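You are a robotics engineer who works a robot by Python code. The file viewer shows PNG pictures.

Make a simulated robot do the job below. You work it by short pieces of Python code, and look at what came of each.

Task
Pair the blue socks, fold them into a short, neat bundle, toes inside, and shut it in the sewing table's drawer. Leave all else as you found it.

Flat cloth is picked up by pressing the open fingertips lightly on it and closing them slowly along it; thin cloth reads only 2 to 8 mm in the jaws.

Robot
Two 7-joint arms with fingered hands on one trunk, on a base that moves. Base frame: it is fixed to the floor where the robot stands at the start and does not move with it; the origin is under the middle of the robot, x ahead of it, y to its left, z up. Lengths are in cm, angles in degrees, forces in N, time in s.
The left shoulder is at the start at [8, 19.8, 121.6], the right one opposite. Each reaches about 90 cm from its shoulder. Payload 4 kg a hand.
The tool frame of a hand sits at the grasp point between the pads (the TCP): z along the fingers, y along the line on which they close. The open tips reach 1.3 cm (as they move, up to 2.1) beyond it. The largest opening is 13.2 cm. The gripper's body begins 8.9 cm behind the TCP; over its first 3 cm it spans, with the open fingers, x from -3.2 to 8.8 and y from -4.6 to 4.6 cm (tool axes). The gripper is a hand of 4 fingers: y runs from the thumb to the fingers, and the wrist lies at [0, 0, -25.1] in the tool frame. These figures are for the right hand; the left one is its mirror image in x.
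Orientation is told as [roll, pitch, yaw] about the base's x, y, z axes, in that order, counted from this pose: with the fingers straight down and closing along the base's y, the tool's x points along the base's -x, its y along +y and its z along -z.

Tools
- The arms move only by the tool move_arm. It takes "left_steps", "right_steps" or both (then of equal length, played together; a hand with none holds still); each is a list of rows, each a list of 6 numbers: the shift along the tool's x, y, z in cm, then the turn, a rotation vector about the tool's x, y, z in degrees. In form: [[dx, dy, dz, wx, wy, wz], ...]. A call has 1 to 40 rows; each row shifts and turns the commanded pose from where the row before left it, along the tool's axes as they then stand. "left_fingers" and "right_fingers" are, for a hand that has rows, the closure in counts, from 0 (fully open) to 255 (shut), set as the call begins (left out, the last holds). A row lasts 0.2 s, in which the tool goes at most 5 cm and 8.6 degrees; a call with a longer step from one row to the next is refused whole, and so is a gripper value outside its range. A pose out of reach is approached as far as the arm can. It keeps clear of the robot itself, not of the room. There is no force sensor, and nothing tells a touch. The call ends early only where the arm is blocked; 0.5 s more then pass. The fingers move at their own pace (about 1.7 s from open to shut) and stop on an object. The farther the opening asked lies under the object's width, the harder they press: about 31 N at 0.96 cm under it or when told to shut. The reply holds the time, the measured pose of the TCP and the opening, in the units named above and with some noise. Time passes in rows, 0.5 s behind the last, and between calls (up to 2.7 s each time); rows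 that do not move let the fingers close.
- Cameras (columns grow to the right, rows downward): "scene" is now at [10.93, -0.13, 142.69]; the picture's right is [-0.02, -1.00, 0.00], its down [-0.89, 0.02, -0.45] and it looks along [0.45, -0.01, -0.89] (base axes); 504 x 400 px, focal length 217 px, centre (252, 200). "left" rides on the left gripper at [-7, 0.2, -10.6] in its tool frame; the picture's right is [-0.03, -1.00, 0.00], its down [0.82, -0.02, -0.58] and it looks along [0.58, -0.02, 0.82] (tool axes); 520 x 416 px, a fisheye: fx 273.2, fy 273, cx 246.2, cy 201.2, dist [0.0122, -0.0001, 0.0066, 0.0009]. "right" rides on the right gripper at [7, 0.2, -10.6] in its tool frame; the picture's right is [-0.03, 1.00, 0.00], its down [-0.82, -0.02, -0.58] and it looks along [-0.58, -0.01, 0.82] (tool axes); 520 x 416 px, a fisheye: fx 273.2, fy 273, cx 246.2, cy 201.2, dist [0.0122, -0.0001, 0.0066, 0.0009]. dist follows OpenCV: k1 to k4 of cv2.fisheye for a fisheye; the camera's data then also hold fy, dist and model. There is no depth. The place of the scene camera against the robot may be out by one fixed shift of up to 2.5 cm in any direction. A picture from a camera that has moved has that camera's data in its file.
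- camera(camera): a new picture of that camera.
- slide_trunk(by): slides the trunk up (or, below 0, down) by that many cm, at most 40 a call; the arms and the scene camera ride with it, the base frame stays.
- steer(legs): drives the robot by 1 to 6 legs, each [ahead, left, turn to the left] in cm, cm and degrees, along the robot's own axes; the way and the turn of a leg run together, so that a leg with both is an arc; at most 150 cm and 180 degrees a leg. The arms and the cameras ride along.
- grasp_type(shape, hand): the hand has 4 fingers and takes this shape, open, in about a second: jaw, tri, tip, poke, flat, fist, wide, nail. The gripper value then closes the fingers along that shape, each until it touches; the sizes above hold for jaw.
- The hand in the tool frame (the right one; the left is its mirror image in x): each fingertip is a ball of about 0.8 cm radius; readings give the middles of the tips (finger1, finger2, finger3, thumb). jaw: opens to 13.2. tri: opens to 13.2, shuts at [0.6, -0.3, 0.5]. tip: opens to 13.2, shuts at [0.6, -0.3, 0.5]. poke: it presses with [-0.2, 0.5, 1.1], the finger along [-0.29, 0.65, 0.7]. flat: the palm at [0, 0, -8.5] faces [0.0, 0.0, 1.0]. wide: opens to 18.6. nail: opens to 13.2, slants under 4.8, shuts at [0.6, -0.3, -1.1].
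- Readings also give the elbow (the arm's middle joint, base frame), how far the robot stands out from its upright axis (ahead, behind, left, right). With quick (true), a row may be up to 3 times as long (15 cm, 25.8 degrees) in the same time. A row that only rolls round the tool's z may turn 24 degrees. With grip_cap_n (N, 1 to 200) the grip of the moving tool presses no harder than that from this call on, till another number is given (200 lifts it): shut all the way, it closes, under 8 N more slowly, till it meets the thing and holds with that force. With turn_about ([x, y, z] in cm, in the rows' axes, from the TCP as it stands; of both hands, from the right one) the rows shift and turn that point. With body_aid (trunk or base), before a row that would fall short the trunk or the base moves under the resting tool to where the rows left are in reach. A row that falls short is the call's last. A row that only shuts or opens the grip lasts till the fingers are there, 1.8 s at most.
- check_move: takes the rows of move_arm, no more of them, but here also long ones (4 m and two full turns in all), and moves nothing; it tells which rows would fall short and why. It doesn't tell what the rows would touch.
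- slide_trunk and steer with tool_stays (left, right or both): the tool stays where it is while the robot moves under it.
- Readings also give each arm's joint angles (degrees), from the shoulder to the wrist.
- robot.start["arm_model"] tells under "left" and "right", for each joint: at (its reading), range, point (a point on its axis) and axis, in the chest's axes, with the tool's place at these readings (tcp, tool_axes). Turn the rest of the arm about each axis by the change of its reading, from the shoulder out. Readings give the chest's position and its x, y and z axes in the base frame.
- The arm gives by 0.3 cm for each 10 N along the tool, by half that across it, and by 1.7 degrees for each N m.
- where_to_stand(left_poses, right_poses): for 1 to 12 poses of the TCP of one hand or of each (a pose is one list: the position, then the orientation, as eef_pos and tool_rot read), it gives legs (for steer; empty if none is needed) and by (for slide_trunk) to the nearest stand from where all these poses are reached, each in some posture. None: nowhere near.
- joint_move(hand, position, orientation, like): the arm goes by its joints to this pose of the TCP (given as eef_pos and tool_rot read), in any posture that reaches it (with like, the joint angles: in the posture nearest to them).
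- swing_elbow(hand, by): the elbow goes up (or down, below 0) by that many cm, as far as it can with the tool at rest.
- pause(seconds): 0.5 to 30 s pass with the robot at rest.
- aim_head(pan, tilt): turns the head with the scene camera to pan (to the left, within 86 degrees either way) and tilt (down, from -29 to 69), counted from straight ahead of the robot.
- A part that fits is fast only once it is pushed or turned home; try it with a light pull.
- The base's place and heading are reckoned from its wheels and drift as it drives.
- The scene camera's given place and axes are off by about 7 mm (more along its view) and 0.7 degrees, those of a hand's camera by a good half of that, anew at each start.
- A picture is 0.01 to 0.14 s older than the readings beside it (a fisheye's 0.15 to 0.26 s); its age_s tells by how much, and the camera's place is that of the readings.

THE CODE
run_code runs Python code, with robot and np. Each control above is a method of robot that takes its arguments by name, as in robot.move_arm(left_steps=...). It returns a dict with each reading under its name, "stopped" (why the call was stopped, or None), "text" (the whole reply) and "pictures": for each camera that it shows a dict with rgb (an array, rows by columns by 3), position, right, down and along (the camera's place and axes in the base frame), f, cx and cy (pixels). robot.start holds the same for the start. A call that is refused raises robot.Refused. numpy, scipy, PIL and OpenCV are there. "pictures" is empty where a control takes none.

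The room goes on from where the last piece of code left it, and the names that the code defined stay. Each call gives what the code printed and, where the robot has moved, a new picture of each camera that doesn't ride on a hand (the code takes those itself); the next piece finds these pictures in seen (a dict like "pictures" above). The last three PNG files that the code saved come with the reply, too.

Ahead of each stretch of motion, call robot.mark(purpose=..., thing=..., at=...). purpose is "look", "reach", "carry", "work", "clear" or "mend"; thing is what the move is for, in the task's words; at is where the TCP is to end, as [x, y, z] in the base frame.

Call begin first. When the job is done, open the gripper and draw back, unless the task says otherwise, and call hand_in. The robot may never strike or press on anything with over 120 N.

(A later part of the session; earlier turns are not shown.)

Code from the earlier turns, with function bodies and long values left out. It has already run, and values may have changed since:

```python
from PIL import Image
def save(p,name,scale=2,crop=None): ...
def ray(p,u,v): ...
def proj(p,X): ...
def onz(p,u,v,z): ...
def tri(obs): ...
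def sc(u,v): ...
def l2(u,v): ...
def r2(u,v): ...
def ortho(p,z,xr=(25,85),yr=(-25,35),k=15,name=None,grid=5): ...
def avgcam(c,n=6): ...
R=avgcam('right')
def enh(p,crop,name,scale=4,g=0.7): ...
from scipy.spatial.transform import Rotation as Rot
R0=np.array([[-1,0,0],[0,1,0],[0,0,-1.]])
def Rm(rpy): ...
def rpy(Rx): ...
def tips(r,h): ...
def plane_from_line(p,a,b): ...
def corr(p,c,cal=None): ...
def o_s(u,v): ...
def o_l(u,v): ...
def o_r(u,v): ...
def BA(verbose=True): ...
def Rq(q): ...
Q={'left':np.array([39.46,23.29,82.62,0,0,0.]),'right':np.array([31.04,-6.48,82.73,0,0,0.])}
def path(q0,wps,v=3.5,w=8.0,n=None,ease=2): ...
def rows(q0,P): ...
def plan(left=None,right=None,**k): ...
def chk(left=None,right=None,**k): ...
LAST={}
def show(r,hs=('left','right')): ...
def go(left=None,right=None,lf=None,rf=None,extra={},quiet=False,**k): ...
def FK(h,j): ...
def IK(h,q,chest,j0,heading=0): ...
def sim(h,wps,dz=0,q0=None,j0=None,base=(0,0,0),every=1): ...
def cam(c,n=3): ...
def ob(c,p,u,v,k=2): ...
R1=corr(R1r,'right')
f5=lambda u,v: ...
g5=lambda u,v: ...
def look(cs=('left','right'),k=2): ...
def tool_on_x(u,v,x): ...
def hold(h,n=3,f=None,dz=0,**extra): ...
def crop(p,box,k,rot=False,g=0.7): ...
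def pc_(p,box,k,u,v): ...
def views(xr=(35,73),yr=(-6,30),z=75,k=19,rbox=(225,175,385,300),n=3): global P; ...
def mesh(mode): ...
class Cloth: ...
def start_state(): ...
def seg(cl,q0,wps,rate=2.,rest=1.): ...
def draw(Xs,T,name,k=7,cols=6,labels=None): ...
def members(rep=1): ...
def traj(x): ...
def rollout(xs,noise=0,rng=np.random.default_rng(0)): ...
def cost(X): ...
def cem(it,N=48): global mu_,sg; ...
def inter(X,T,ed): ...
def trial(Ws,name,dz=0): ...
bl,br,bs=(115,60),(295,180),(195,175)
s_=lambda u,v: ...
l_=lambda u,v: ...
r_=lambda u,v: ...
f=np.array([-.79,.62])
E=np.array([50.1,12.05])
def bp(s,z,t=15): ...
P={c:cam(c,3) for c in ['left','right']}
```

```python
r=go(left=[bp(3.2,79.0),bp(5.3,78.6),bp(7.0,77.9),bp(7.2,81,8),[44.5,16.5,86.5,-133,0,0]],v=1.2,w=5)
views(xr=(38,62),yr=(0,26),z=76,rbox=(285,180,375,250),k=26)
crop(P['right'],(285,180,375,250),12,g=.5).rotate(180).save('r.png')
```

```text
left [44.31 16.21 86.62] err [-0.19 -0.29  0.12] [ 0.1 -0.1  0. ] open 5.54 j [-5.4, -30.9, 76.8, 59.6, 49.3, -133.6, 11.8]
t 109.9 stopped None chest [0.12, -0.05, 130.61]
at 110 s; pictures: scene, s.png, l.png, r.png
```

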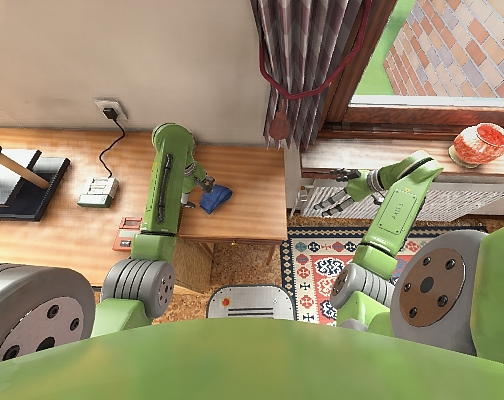

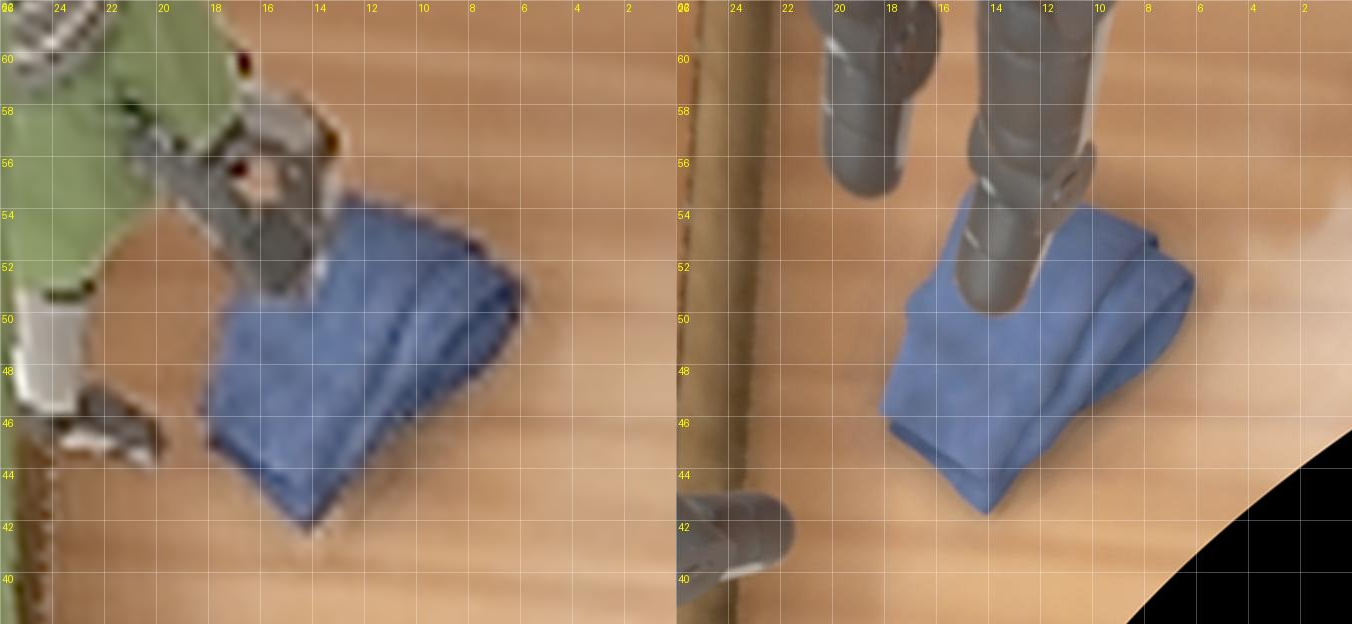

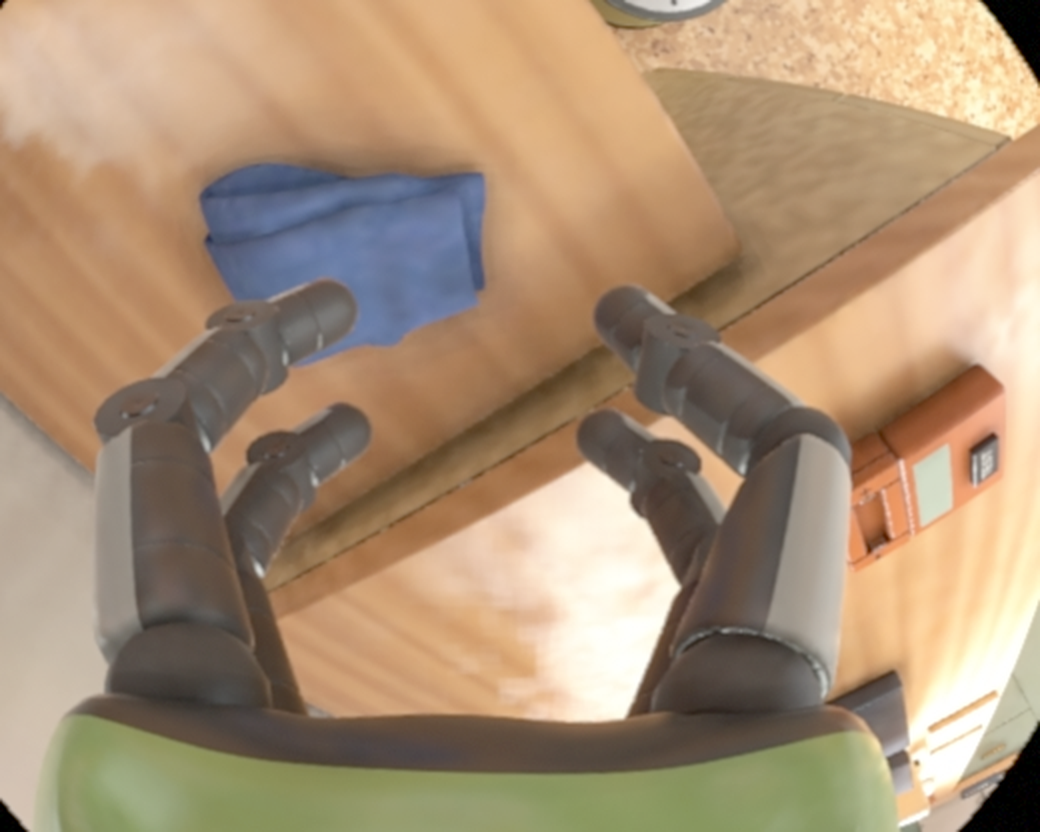

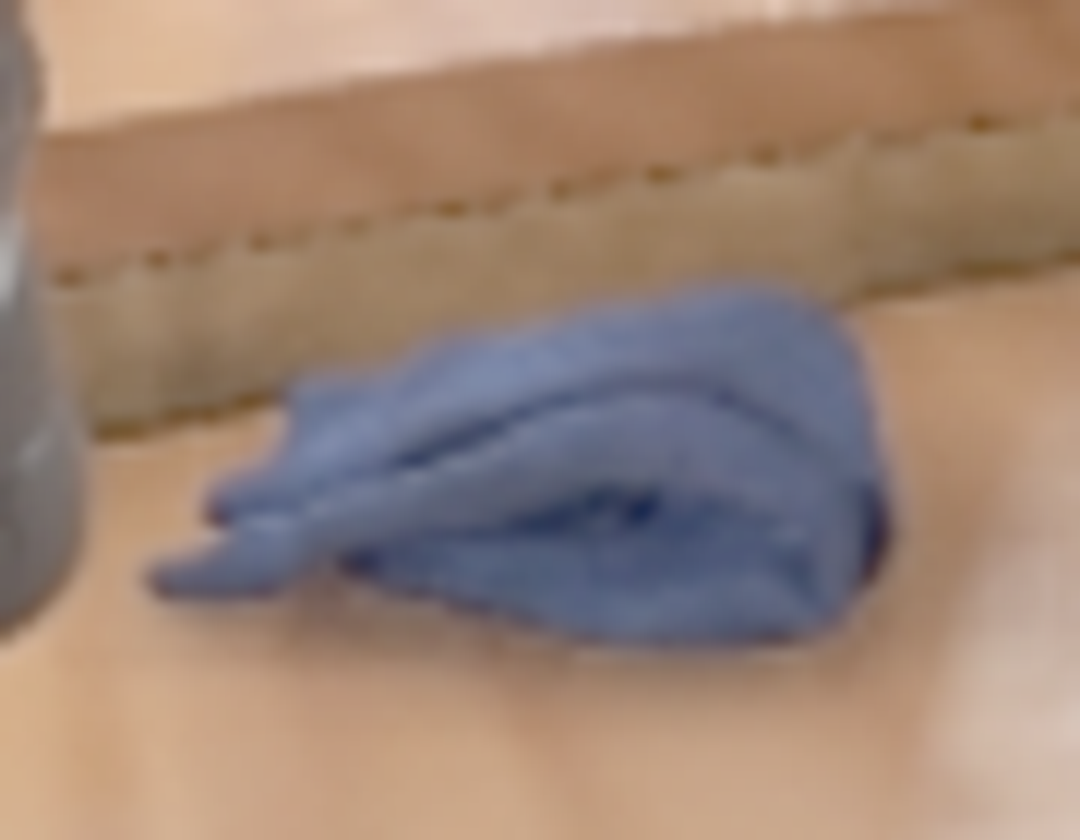

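```python
Rc=corr(R,'right')
A=Image.new('RGB',(1400,700));A.paste(crop(Rc,(335,100,385,150),14),(0,0));A.paste(crop(R1,(312,80,362,130),14),(700,0));A.save('r.png')
print('drawer front bottom right',tri([(Rc,385/2,228/2),(R1,408/2,196/2),(P['right'],735/2-.5,62/2-.5)]))
# scene view of the knob now
crop(P['scene'],(170,225,300,265),10).save('s.png')
def pose_knob(K,gam,rho,flip=False,hd=-3.1):
    g_,r_=np.radians([gam,rho]); z=np.array([np.cos(g_),np.sin(g_)*np.sin(r_),-np.sin(g_)*np.cos(r_)])
    y=np.array([0,np.cos(r_),np.sin(r_)])*(-1 if flip else 1); x=np.cross(y,z)
    Rr=Rot.from_euler('z',hd,degrees=True).as_matrix()@np.stack([x,y,z],1)
    return toq(K,Rr)
def toq(p,Rr,near=0):
    w=-Rr[:,2];a=np.degrees(np.arccos(w[2]));d=w[:2]/max(np.linalg.norm(w[:2]),1e-9);t=a*d
    Z=Rot.from_rotvec(np.radians([-t[1],t[0],0])).as_matrix().T@Rr@R0.T
    ps=np.degrees(np.arctan2(Z[1,0],Z[0,0]));ps+=360*np.round((near-ps)/360)
    return np.r_[p,ps,t]
jR=[33.5,-28.1,62.2,71.7,164.8,133.8,-43.7]
for bx,dz in [(0,9),(0,0),(-15,0),(-15,5)]:
  for gam,rho in [(50,0),(55,30),(55,55)]:
    a=pose_knob([34,6,65],gam,rho);b=a+[-18,1,0,0,0,0];print(bx,dz,gam,rho)
    sim('right',[a,b],dz,q0=Q['right']+[bx,0,dz-9,0,0,0],j0=jR,base=(bx,0,0))
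```

```text
drawer front bottom right (array([ 33.61, -13.17,  61.86]), [0.1, 0.14, 0.04])
0 9 50 0
   [ 34.    6.   65.   -3.1 -39.9   2.2] err 0.0 worst 2.7 [-70.   3. -18.  87. 116.  78. 156.]
   [ 16.    7.   65.   -3.1 -39.9   2.2] err 0.5 worst 0.5 [-105.    1.  -13.   85.  109.  107.  170.]
0 9 55 30
   [ 34.    6.   65.  -12.8 -37.8 -24. ] err 0.3 worst 6.8 [-55. -13. -12.  94. 140.  35. 170.]
   [ 16.    7.   65.  -12.8 -37.8 -24. ] err 9.0 worst 9.0 [-82. -19. -12. 109. 137.  65. 170.]
0 9 55 55
   [ 34.    6.   65.  -21.7 -42.8 -44.9] err 3.2 worst 11.2 [-45. -15. -12.  87. 162.   2. 170.]
   [ 16.    7.   65.  -21.7 -42.8 -44.9] err 11.1 worst 11.1 [-61. -28. -12. 101. 162.  10. 170.]
0 0 50 0
   [ 34.    6.   65.   -3.1 -39.9   2.2] err 0.0 worst 1.3 [-70.  -1. -17. 108. 113.  95. 138.]
   [ 16.    7.   65.   -3.1 -39.9   2.2] err 0.5 worst 0.5 [-105.   -0.  -18.  108.   96.  128.  148.]
0 0 55 30
   [ 34.    6.   65.  -12.8 -37.8 -24. ] err 0.0 worst 4.9 [-56. -17. -14. 115. 143.  52. 155.]
   [ 16.    7.   65.  -12.8 -37.8 -24. ] err 5.6 worst 5.6 [-101.  -17.  -12.  123.  113.   99.  170.]
0 0 55 55
   [ 34.    6.   65.  -21.7 -42.8 -44.9] err 1.1 worst 9.4 [-47. -23. -12. 106. 162.  11. 170.]
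   [ 16.    7.   65.  -21.7 -42.8 -44.9] err 9.5 worst 9.5 [-64. -36. -12. 119. 162.  19. 170.]
-15 0 50 0
   [ 34.    6.   65.   -3.1 -39.9   2.2] err 0.0 worst 1.0 [-47.  13. -17.  94. 126.  77. 126.]
   [ 16.    7.   65.   -3.1 -39.9   2.2] err 0.0 worst 0.0 [-76.  -1. -18. 109. 110. 100. 140.]
-15 0 55 30
   [ 34.    6.   65.  -12.8 -37.8 -24. ] err 1.1 worst 5.1 [-34.   1. -12.  99. 162.  51. 126.]
   [ 16.    7.   65.  -12.8 -37.8 -24. ] err 0.0 worst 0.0 [-65. -18. -13. 116. 135.  57. 165.]
-15 0 55 55
   [ 34.    6.   65.  -21.7 -42.8 -44.9] err 6.3 worst 10.8 [-37.   2. -24.  95. 162.  11. 166.]
   [ 16.    7.   65.  -21.7 -42.8 -44.9] err 1.2 worst 4.3 [-51. -25. -12. 109. 162.  13. 170.]
-15 5 50 0
   [ 34.    6.   65.   -3.1 -39.9   2.2] err 0.0 worst 1.7 [-47.  15. -18.  82. 126.  67. 136.]
   [ 16.    7.   65.   -3.1 -39.9   2.2] err 0.0 worst 0.0 [-76.   2. -19.  98. 113.  91. 151.]
-15 5 55 30
   [ 34.    6.   65.  -12.8 -37.8 -24. ] err 1.4 worst 6.0 [-35.   3. -12.  88. 162.  39. 133.]
   [ 16.    7.   65.  -12.8 -37.8 -24. ] err 0.7 worst 0.7 [-63. -16. -12. 105. 136.  48. 170.]
-15 5 55 55
   [ 34.    6.   65.  -21.7 -42.8 -44.9] err 5.7 worst 11.5 [-35.   7. -24.  80. 162.  -1. 170.]
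   [ 16.    7.   65.  -21.7 -42.8 -44.9] err 2.7 worst 3.9 [-49. -21. -12.  99. 162.   8. 170.]
at 110 s; pictures: r.png, s.png
```

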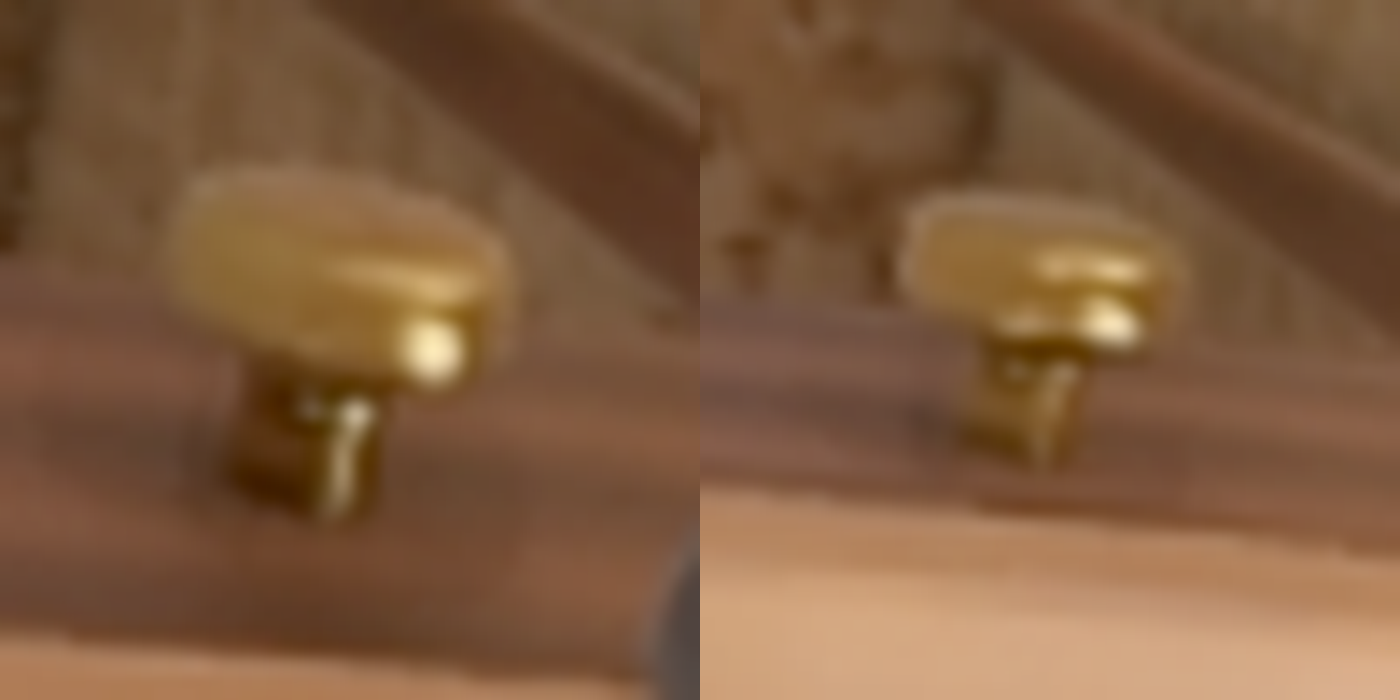

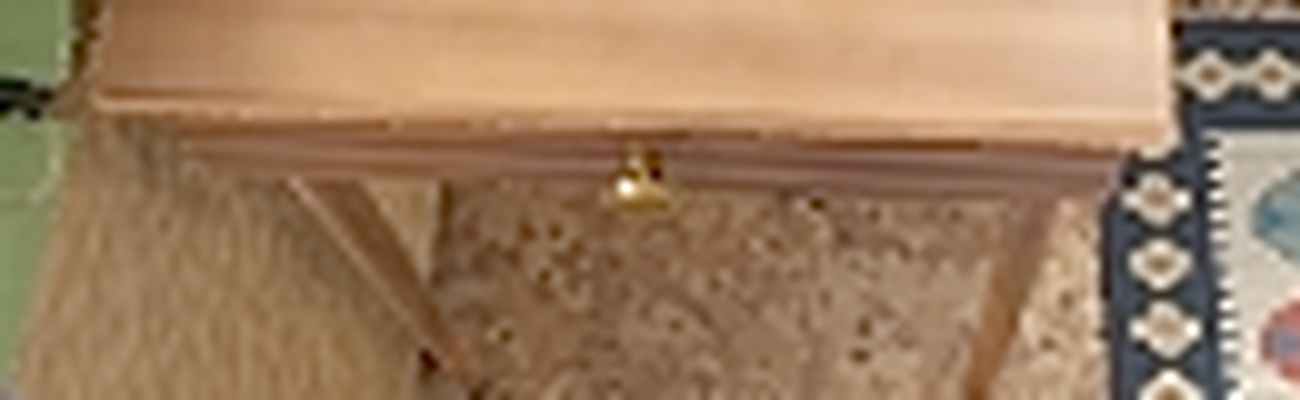

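```python
nrm=np.array([np.cos(np.radians(-3.1)),np.sin(np.radians(-3.1)),0]);F0=np.array([33.61,-13.17,61.86])
def onface(p,u,v,off=0):
    o,d=ray(p,u,v);return (o+d*(((F0-nrm*off)-o)@nrm)/(d@nrm)).round(2)
print('stem base',onface(*pc_(Rc,(335,100),14,295,475)),onface(*pc_(R1,(312,80),14,310,440)))
for off in (1.5,2,2.5):print(off,onface(*pc_(Rc,(335,100),14,343,265),off),onface(*pc_(R1,(312,80),14,343,260),off),onface(*pc_(P['scene'],(170,225),10,642,195),off))
def ps(q): return [float(x) for x in np.r_[q[:3],rpy(Rq(q))]]
a=pose_knob([33,5.6,66.5],48,0);b=a+[-20,1.1,0,0,0,0]
LP=[np.array([50,12,75.3,-223,0,0.]),np.array([50,12,84,-223,0,0.]),np.array([25,8,84,-183,0,0.]),np.array([25,8,64.5,-183,0,0.])]
r=robot.where_to_stand(left_poses=[ps(q) for q in LP],right_poses=[ps(a),ps(b)]);print(r['text'])
jL=LAST['r']['left_joint angles']
for bx,dz in [(-13,9),(-13,4),(-16,3)]:
    print(bx,dz);sim('right',[a,b],dz,q0=Q['right']+[bx,0,dz-9,0,0,0],j0=jR,base=(bx,0,0));sim('left',LP,dz,j0=jL,base=(bx,0,0))
```

```text
stem base [34.62  5.42 66.2 ] [34.61  5.24 66.72]
1.5 [33.15  6.01 65.19] [33.14  5.96 65.04] [33.13  5.72 64.93]
2 [32.61  5.26 66.91] [32.6   5.21 67.32] [32.62  5.57 66.79]
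2.5 [32.06  4.51 68.64] [32.06  4.45 69.59] [32.11  5.42 68.65]
legs: [[0.0, -7.5, 0.0], [0.0, 0.0, 15.0]]
by: -10.0
-13 9
   [ 33.    5.6  66.5  -3.1 -41.9   2.3] err 0.0 worst 2.3 [-51.  13. -19.  80. 121.  64. 146.]
   [ 13.    6.7  66.5  -3.1 -41.9   2.3] err 0.0 worst 0.0 [-87.   2. -19.  92. 109.  95. 162.]
   [  50.    12.    75.3 -223.     0.     0. ] err 0.0 worst 0.0 [ -8.  42.   9.  27.  28. -93. -97.]
   [  50.   12.   84. -223.    0.    0.] err 0.0 worst 0.0 [  -8.   31.   29.   34.   38. -115.  -87.]
   [  25.    8.   84. -183.    0.    0.] err 0.0 worst 0.0 [ -21.  -38.   71.   71.   48. -131.  -24.]
   [  25.     8.    64.5 -183.     0.     0. ] err 0.0 worst 0.0 [-21. -20.  40.  56.  27. -91. -45.]
-13 4
   [ 33.    5.6  66.5  -3.1 -41.9   2.3] err 0.0 worst 1.6 [-51.   9. -18.  93. 122.  73. 135.]
   [ 13.    6.7  66.5  -3.1 -41.9   2.3] err 0.0 worst 0.0 [-87.  -1. -19. 104. 105. 104. 151.]
   [  50.    12.    75.3 -223.     0.     0. ] err 0.0 worst 0.0 [  -8.   34.   20.   35.   34. -108.  -91.]
   [  50.   12.   84. -223.    0.    0.] err 0.0 worst 0.0 [  -8.   30.   35.   36.   44. -126.  -81.]
   [  25.    8.   84. -183.    0.    0.] err 0.0 worst 0.0 [ -21.  -42.   83.   69.   54. -140.  -18.]
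   [  25.     8.    64.5 -183.     0.     0. ] err 0.0 worst 0.0 [ -21.  -27.   50.   60.   31. -101.  -41.]
-16 3
   [ 33.    5.6  66.5  -3.1 -41.9   2.3] err 0.0 worst 1.4 [-47.  12. -18.  91. 124.  72. 131.]
   [ 13.    6.7  66.5  -3.1 -41.9   2.3] err 0.0 worst 0.0 [-81.  -1. -18. 106. 107. 100. 147.]
   [  50.    12.    75.3 -223.     0.     0. ] err 0.0 worst 0.0 [  -8.   49.    8.   27.   31. -101.  -94.]
   [  50.   12.   84. -223.    0.    0.] err 0.0 worst 0.0 [  -8.   41.   26.   31.   41. -121.  -84.]
   [  25.    8.   84. -183.    0.    0.] err 0.0 worst 0.0 [ -20.  -35.   83.   62.   55. -142.  -18.]
   [  25.     8.    64.5 -183.     0.     0. ] err 0.0 worst 0.0 [ -20.  -22.   50.   56.   32. -102.  -42.]
at 110 s; pictures: scene
```

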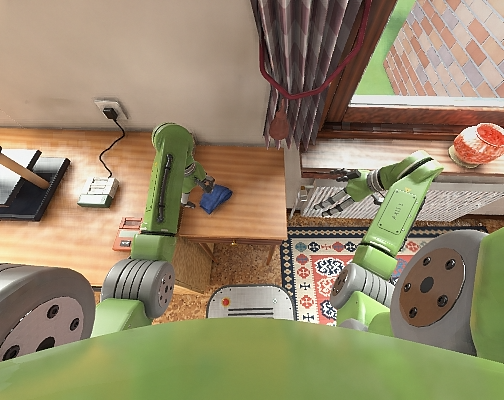

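```python
robot.mark(purpose="reach",thing="sewing table's drawer knob",at=[32.6,5.4,66.4])
r=robot.steer(legs=[[-13,0,0]],tool_stays='left');LAST['r']=r;print(r['text'])
def sync(r,h): Q[h]=toq(np.array(r[h+'_eef_pos']),Rm(r[h+'_tool_rot']),Q[h][3])
for h in Q: sync(r,h)
print(Q)
P={c:cam(c,4) for c in ['scene','left','right']}
ortho(P['scene'],74,xr=(15,80),yr=(-25,35),k=14,name='s.png');save(P['right'],'r.png');ortho(P['left'],76,xr=(30,62),yr=(-2,28),k=26,name='l.png',grid=2)
```

```text
t: 113.0
left_eef_pos: [44.2, 16.31, 86.61]
left_tool_rot: [-0.1, 0.1, -133.0]
left_opening: 5.54
left_shape: jaw
left_fingertips: [[-1.74, 3.59, 0.52], [1.79, 3.57, 0.47], [1.8, -3.67, 0.46], [-1.8, -3.52, 0.46]]
left_joint angles: [-4.0, 6.5, 57.7, 36.2, 43.7, -124.9, 4.8]
left_elbow: [13.5, 18.42, 109.61]
right_eef_pos: [30.77, -27.01, 87.15]
right_tool_rot: [0.5, -32.9, 59.9]
right_opening: 13.18
right_shape: jaw
right_fingertips: [[1.73, 7.44, 0.52], [-1.81, 7.38, 0.52], [-1.81, -7.46, 0.5], [1.78, -7.39, 0.48]]
right_joint angles: [33.5, -26.6, 58.9, 73.8, 164.6, 134.2, -43.7]
right_elbow: [-1.34, -22.33, 103.14]
trunk travel left (down, up): [-71.5, 12.5]
robot x, y, heading: [-13.03, -0.01, 0.1]
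stands out: [64.2, 27.5, 27.5, 44.9]
chest position: [-12.89, -0.02, 130.5]
chest axes: [[1.0, -0.0004, -0.0018], [0.0004, 1.0, 0.0004], [0.0018, -0.0004, 1.0]]
head pan, tilt: [-1.2, 63.0]
{'left': array([  44.2       ,   16.31      ,   86.61      , -132.99991273,    0.00493564,   -0.14133517]), 'right': array([ 30.77      , -27.01      ,  87.15      ,  60.04763311, -16.04197104, -28.72780996])}
at 113 s; pictures: scene, s.png, r.png, l.png
```

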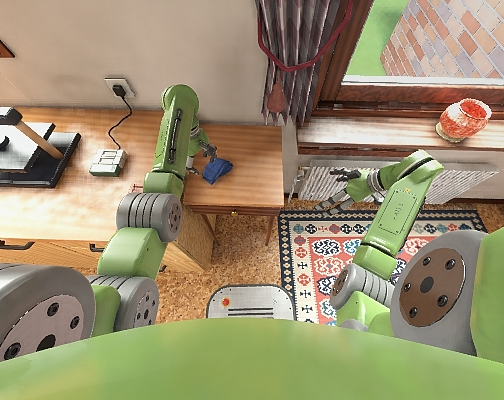

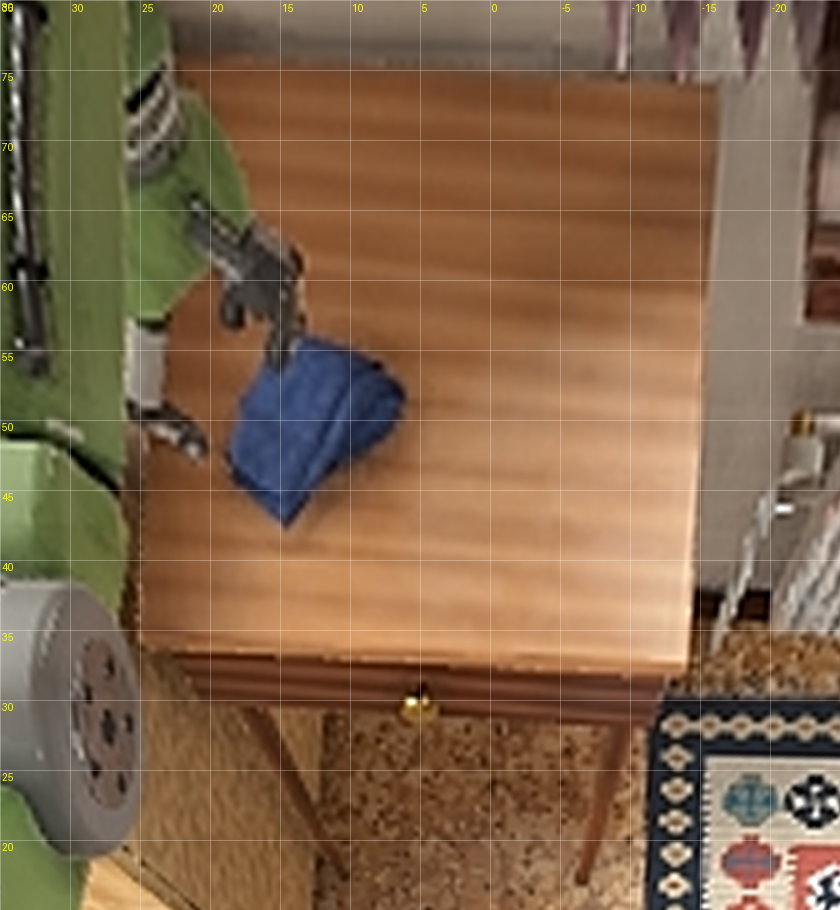

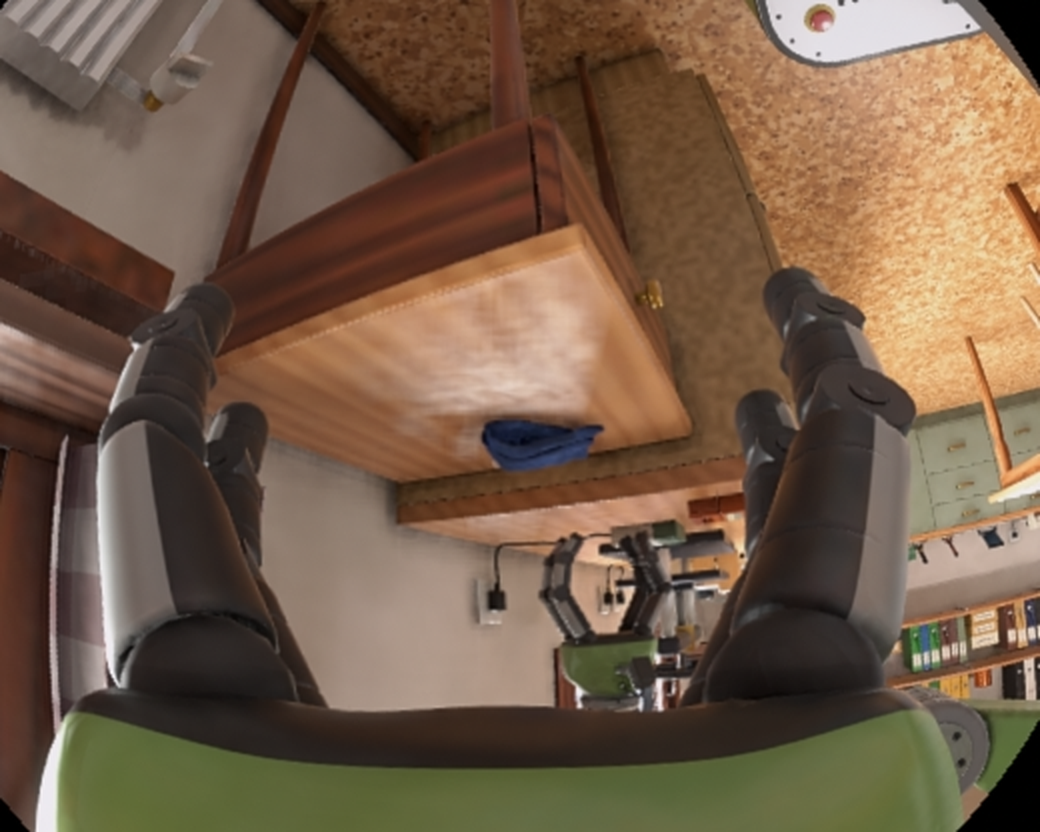

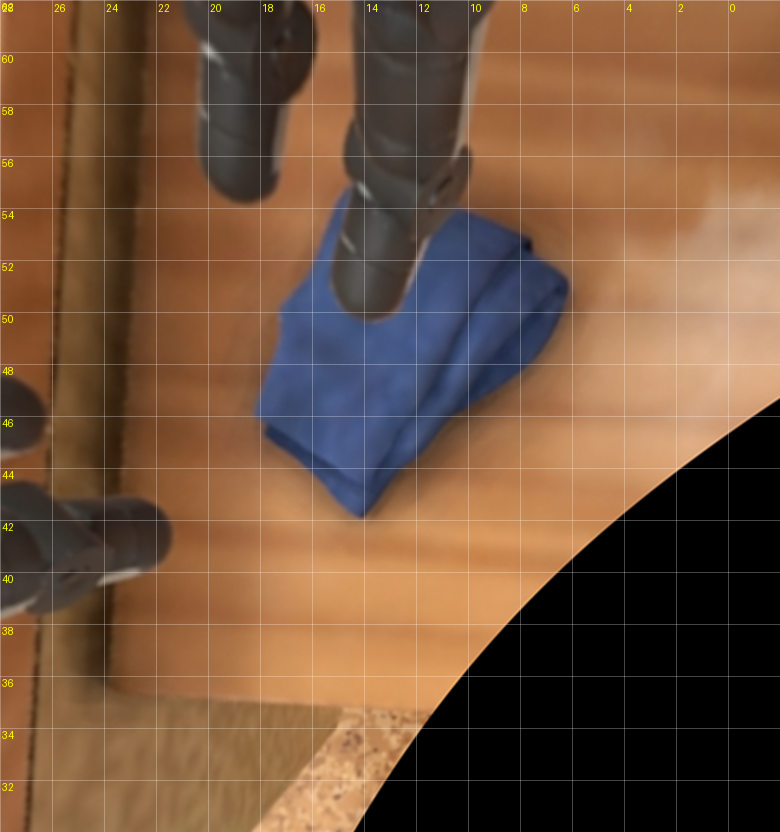

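```python
crop(P['right'],(305,130,345,165),24,g=.7).save('r.png')
print(tri([(P['right'],655/2-.5,293/2-.5),pc_(Rc,(335,100),14,343,265),pc_(R1,(312,80),14,343,260),(P['scene'],*proj(P['scene'],[29.65,5.15,74]))]))
pre=pose_knob([28,5.65,69.5],48,0)
for W in ([[24,-14,80,35,-28,-16],list(pre)],[[25,-16,80,25,-20,-14],[25,-2,74,2,-32,-4],list(pre)]):
    chk(right=W,v=3.5,w=8)
    chk(right=W+[list(a),list(b)],v=3.5,w=8)
```

```text
(array([32.97,  5.77, 65.76]), [0.21, 0.01, 0.05, 0.22])
14 right hand would fall short: row 4, 5, 6, 7, 8, 9, 10, 11, 12, 13, 14 (row 4: joint 5 at its end (1 is at the shoulder); short by 3.3 cm and 5.0 degrees; another posture of the arm reaches the last pose; with body_aid the robot looks for a place from which the rows are in reach)
right fingertips at the last pose, as now bent (base frame): [[27.3, 13.1, 68.0], [29.9, 12.9, 70.4], [29.2, -1.9, 70.4], [26.5, -1.7, 68.0]]
21 right hand would fall short: row 3, 4, 5, 6, 7, 8, 9, 10, 11, 12, 13, 14 (row 3: joint 5 at its end (1 is at the shoulder); short by 0.6 cm and 1.0 degrees; another posture of the arm reaches the last pose; with body_aid the robot looks for a place from which the rows are in reach)
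right fingertips at the last pose, as now bent (base frame): [[12.3, 14.1, 64.9], [14.9, 13.9, 67.4], [14.2, -0.8, 67.3], [11.5, -0.7, 64.9]]
14 every row is in reach
right fingertips at the last pose, as now bent (base frame): [[27.3, 13.0, 68.0], [29.9, 12.9, 70.4], [29.2, -1.9, 70.4], [26.5, -1.7, 67.9]]
22 every row is in reach
right fingertips at the last pose, as now bent (base frame): [[12.2, 14.1, 65.0], [14.9, 13.9, 67.4], [14.1, -0.8, 67.4], [11.5, -0.7, 64.9]]
at 113 s; pictures: scene, r.png
```

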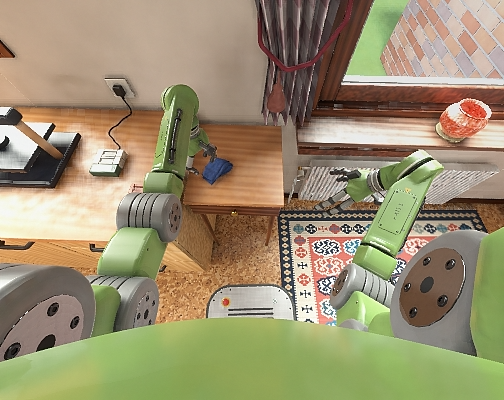

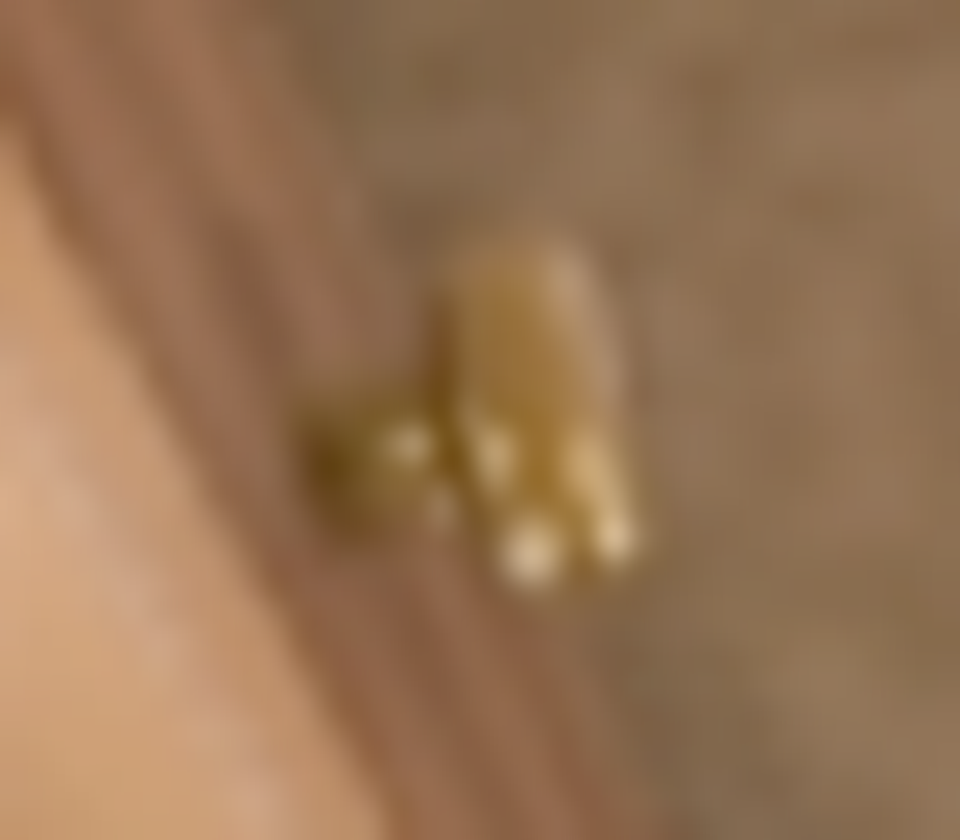

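```python
pre=pose_knob([28.5,5.9,68.5],48,0)
WR=[[25,-16,80,25,-20,-14],[25,-2,74,2,-32,-4],list(pre)];WLh=[[49.6,12.2,86,-217,0,0]]
c=chk(left=WLh,right=WR,v=3,w=7)
if 'every row' in c['text']:
    r=go(left=WLh,right=WR,v=3,w=7,lf=42,rf=160)
    print(r['right_fingertips'],r['left_fingertips'])
    P={c:cam(c,4) for c in ['scene','left','right']}
    save(P['right'],'r.png');save(P['left'],'l.png')
```

```text
16 every row is in reach
left fingertips at the last pose, as now bent (base frame): [[46.0, 10.4, 85.5], [48.8, 8.3, 85.6], [53.2, 14.0, 85.6], [50.3, 16.2, 85.5]]
right fingertips at the last pose, as now bent (base frame): [[27.8, 13.3, 67.0], [30.4, 13.2, 69.4], [29.6, -1.6, 69.4], [27.0, -1.5, 67.0]]
left [49.61 12.35 85.99] err [ 0.01  0.15 -0.01] [ 0.  -0.1  0. ] open 10.97 j [-7.7, 27.2, 35.3, 35.4, 41.3, -120.7, -77.9]
right [28.39  5.8  68.63] err [-0.11 -0.1   0.13] [0.1 0.2 0.1] open 4.99 j [-58.0, -7.0, 8.6, 77.2, 118.4, 73.5, 144.9]
t 117.5 stopped None chest [-12.76, 0.02, 130.25]
[[1.8, 3.32, 0.56], [-1.81, 3.19, 0.58], [-1.85, -3.16, 0.48], [1.72, -3.29, 0.5]] [[-1.84, 6.23, 0.5], [1.75, 6.21, 0.64], [1.71, -6.35, 0.52], [-1.79, -6.29, 0.46]]
at 118 s; pictures: scene, r.png, l.png
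```

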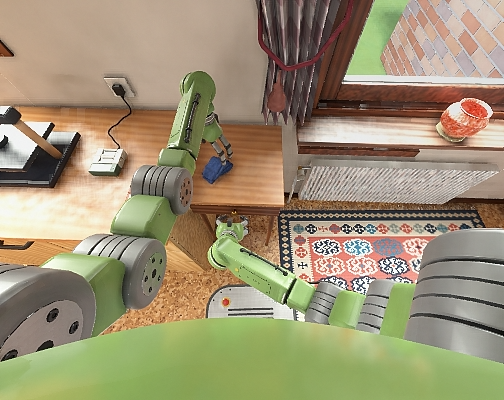

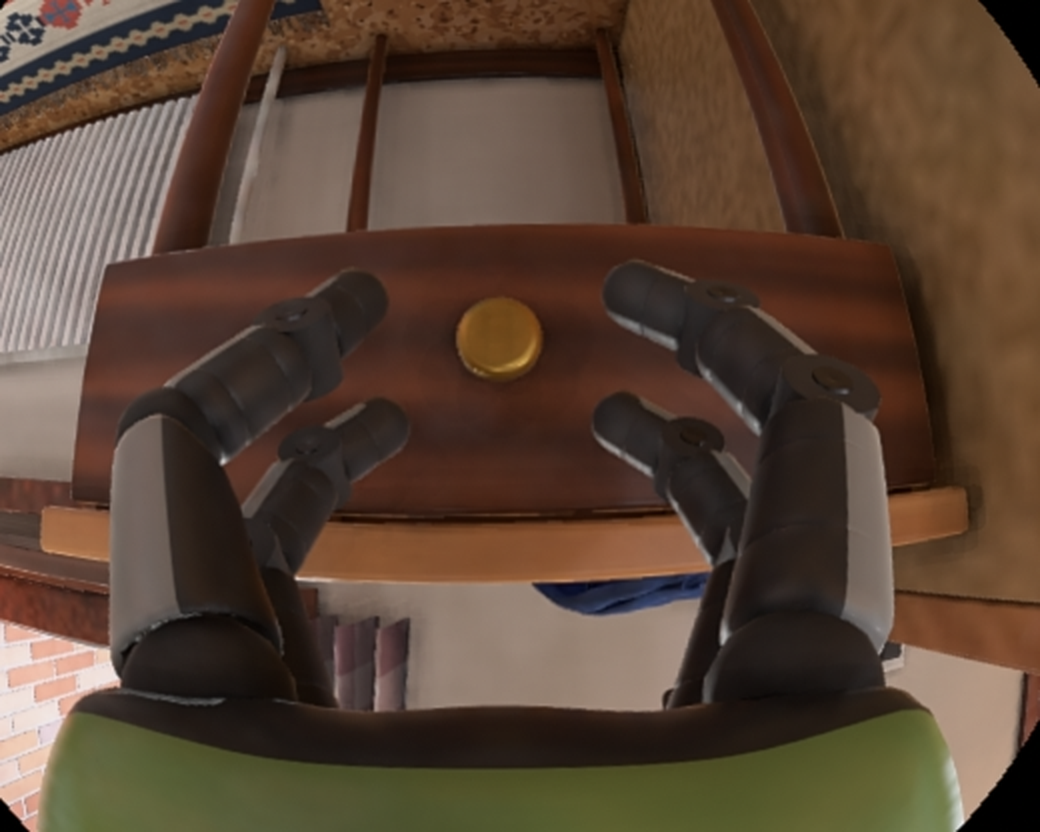

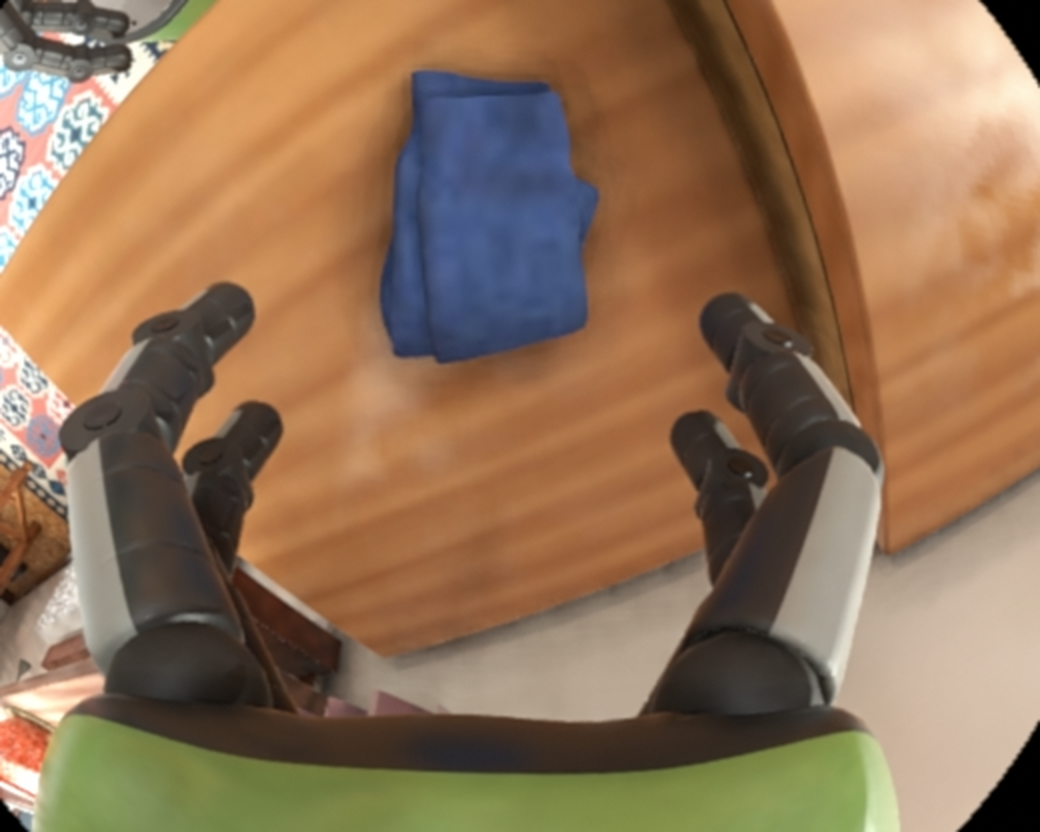

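```python
R3=P['right']
K,e=tri([(R3,500/2-.5,339/2-.5),pc_(Rc,(335,100),14,343,265),pc_(R1,(312,80),14,343,260)]);print(K,e,'radius',43/2/273*np.linalg.norm(K-R3['position']))
print('face corner BR',tri([(R3,106/2-.5,265/2-.5),(Rc,385/2,228/2),(R1,408/2,196/2)]))
print('face corner BL',tri([(R3,887/2-.5,243/2-.5),(Rc,902/2,267/2)]))
print('top FR',tri([(R3,41/2-.5,551/2-.5),(R1,364/2-.5,241/2-.5)]),'top FL',tri([(R3,967/2-.5,532/2-.5),(R1,946/2-.5,280/2-.5)]))
print('face top',onface(R3,73/2,498/2),onface(R3,934/2,486/2),'knob axis on face',onface(R3,500/2-.5,339/2-.5,1.7))
```

```text
[32.88  5.62 66.12] [0.03, 0.02, 0.02] radius 1.3898556663554142
face corner BR (array([ 34.07, -13.4 ,  60.37]), [0.14, 0.18, 0.04])
face corner BL (array([35.62, 23.79, 60.87]), [0.31, 0.31])
top FR (array([ 33.15, -13.93,  73.92]), [0.12, 0.12]) top FL (array([34.78, 24.59, 73.98]), [0.12, 0.12])
face top [ 33.65 -12.51  71.54] [35.59 23.47 71.89] knob axis on face [32.93  5.64 66.12]
at 118 s; pictures: none, as the robot has not moved
```

```python
a=pose_knob([32.15,5.72,65.3],48,0,hd=-2.7)
r=go(right=[list(a)],v=1.3,w=5)
r=hold('right',4,f=255,grip_cap_n=20)
P={c:cam(c,3) for c in ['right']};save(P['right'],'r.png')
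```

```text
right [32.05  5.74 65.36] err [-0.1   0.02  0.06] [-0.1 -0.3 -0.2] open 4.99 j [-52.5, 0.7, 4.2, 66.8, 119.7, 62.4, 149.3]
t 119.6 stopped None chest [-12.74, 0.04, 130.25]
right [32.18  5.69 65.37] err [ 0.03 -0.03  0.07] [ 0.1 -0.1 -0. ] open 0.56 j [-52.4, 0.8, 4.2, 66.8, 119.8, 62.5, 149.2]
t 125.3 stopped None chest [-12.73, 0.01, 130.29]
[[1.82, 0.37, 0.38], [-1.83, 1.22, 0.43], [-1.81, -1.39, 0.39], [1.82, -0.58, 0.36]]
at 125 s; pictures: scene, r.png
```

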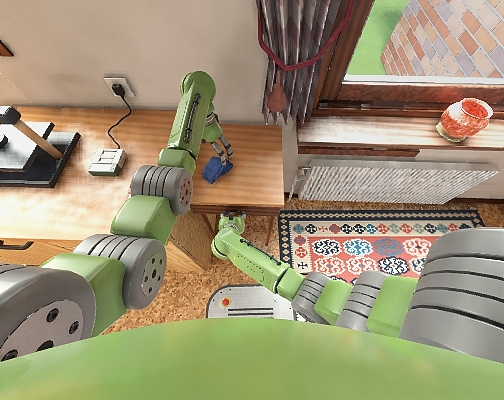

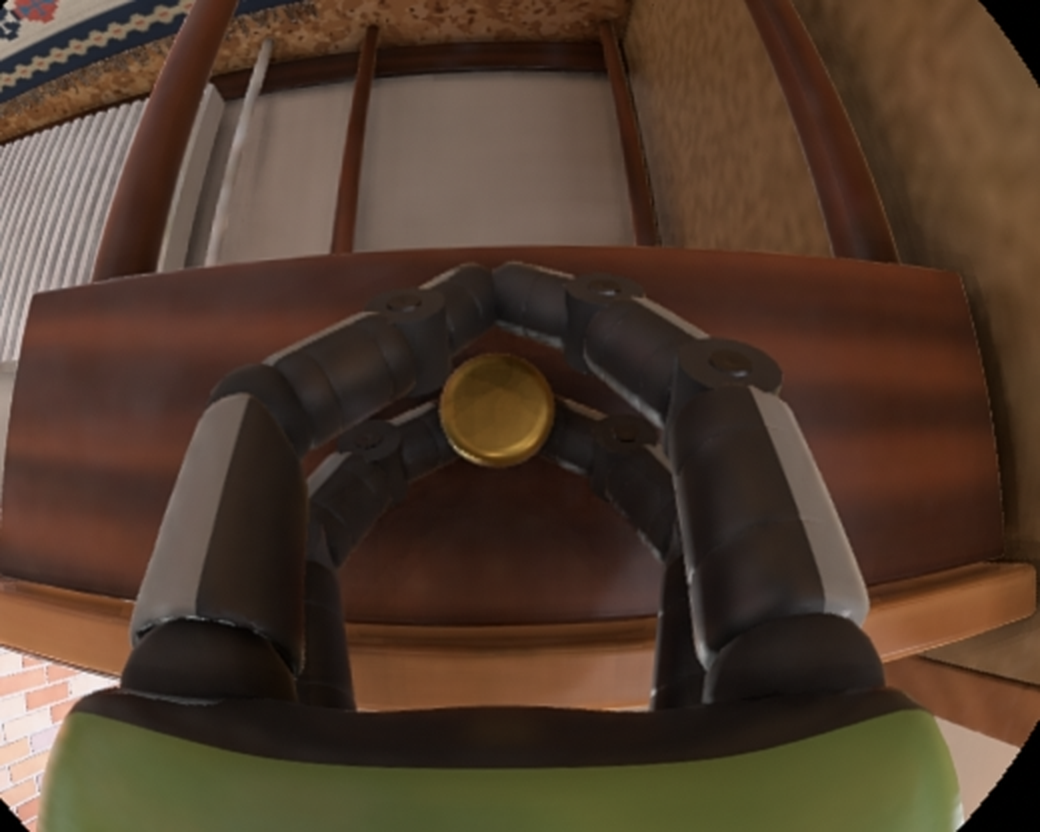

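```python
dd=np.array([-np.cos(np.radians(2.7)),np.sin(np.radians(2.7)),0,0,0,0]);A0=Q['right'].copy()
robot.mark(purpose="work",thing="sewing table's drawer: pull it open",at=[float(x) for x in (A0+20*dd)[:3]])
r=go(right=[list(A0+15*dd)],v=1.5,ease=3);print(r['right_fingertips'])
P={c:cam(c,4) for c in ['scene','right']};save(P['right'],'r.png');crop(P['scene'],(160,140,320,280),7).save('s.png')
```

```text
right [17.39  6.47 65.49] err [0.22 0.04 0.19] [0.2 0.1 0.3] open 0.5 j [-78.7, -10.3, 6.2, 76.7, 111.3, 84.4, 161.2]
t 128.4 stopped None chest [-12.75, 0.06, 130.29]
[[1.82, 0.37, 0.38], [-1.74, 1.34, 0.44], [-1.84, -1.31, 0.37], [1.82, -0.58, 0.36]]
at 128 s; pictures: scene, r.png, s.png
```

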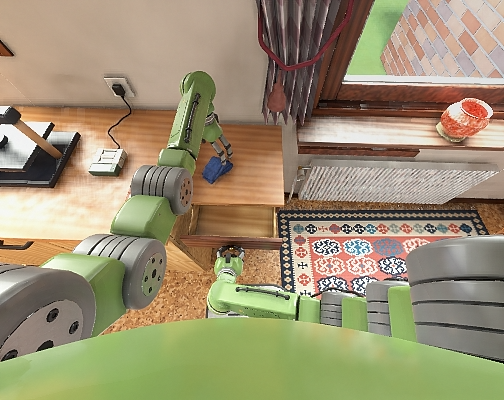

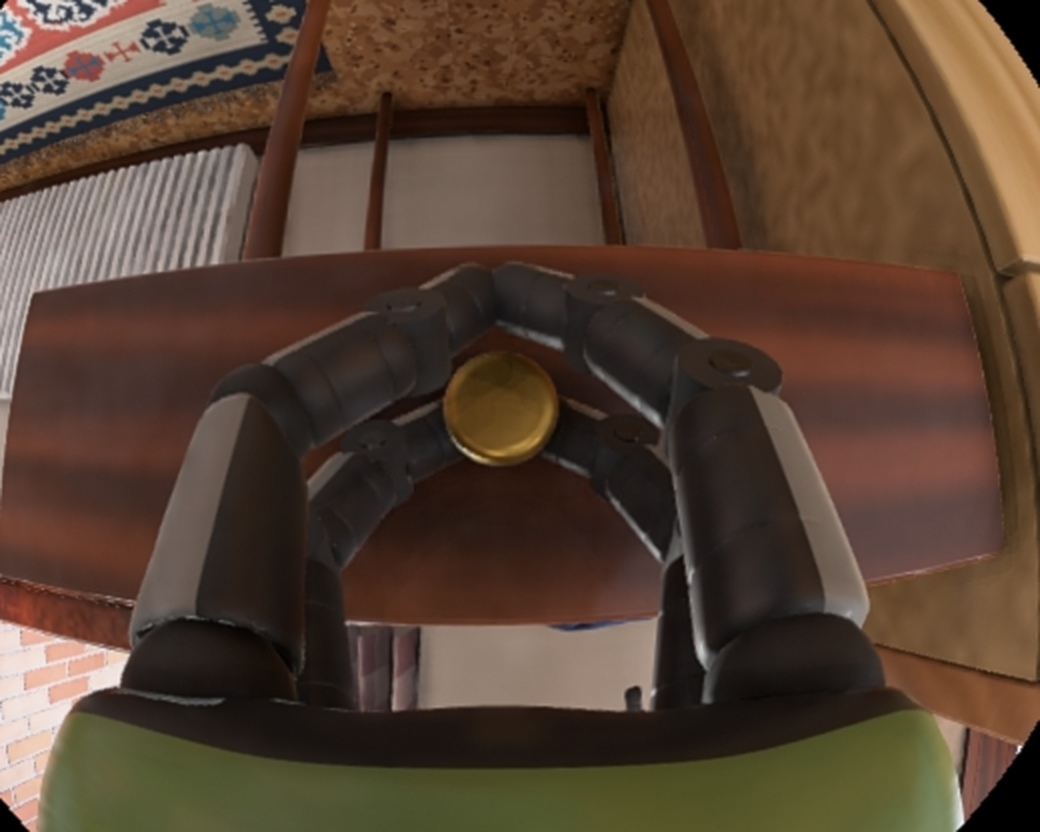

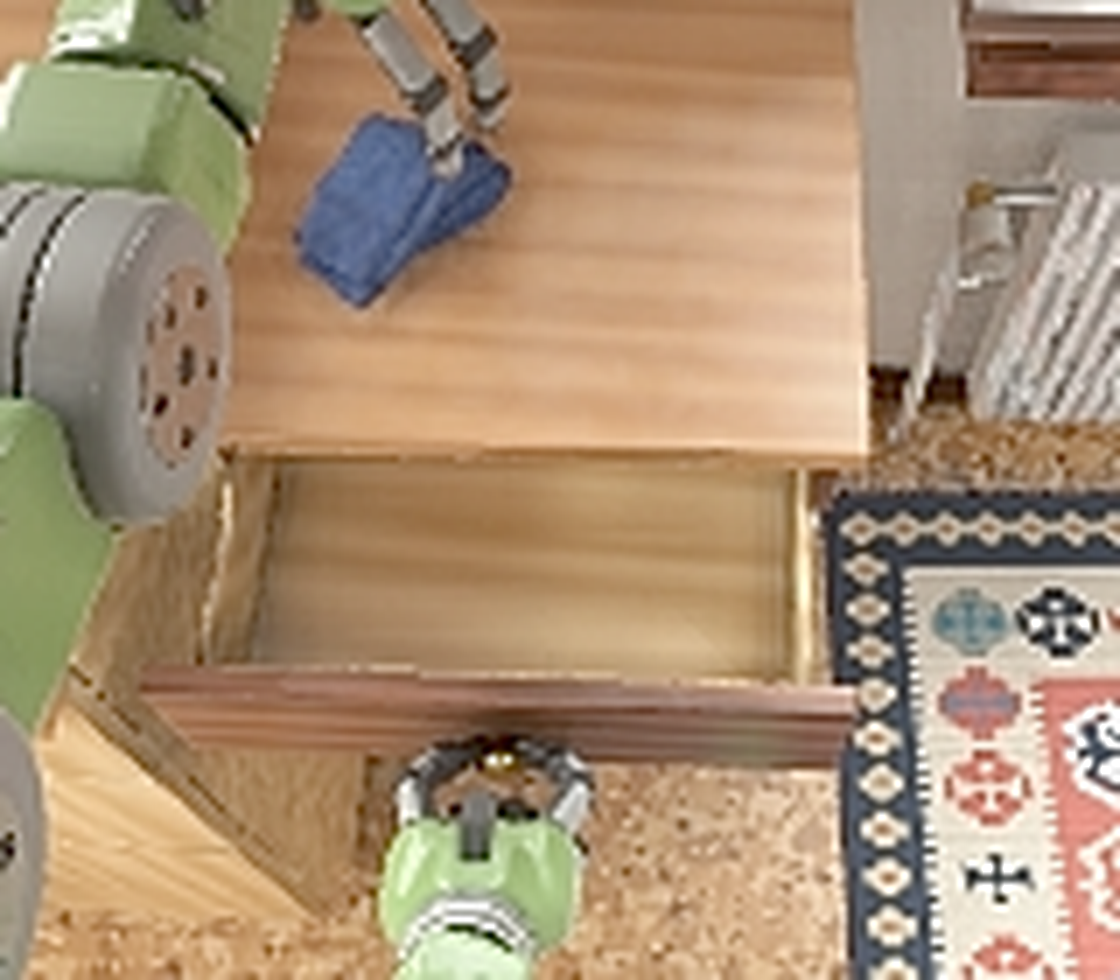

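```python
c=chk(right=[list(A0+21*dd)],v=1.5)
if 'every row' in c['text']:
    r=go(right=[list(A0+21*dd)],v=1.5);print(r['right_fingertips'])
    P={c:cam(c,6) for c in ['scene','left']};bs=(160,180)
    crop(P['scene'],(160,180,300,280),9).save('s.png');ortho(P['left'],75.5,xr=(38,60),yr=(2,24),k=40,name='l.png',grid=1)
```

```text
7 every row is in reach
right fingertips at the last pose, as now bent (base frame): [[10.0, 7.1, 63.9], [12.7, 7.9, 66.3], [12.6, 5.3, 66.3], [10.0, 6.1, 63.9]]
right [11.15  6.88 65.23] err [-0.02  0.17 -0.07] [0.2 0.2 0.3] open 0.49 j [-91.3, -10.8, 6.6, 76.8, 108.6, 95.0, 165.9]
t 130.2 stopped None chest [-12.76, 0.06, 130.29]
[[1.82, 0.37, 0.38], [-1.74, 1.34, 0.44], [-1.84, -1.31, 0.37], [1.82, -0.58, 0.36]]
at 130 s; pictures: scene, s.png, l.png
```

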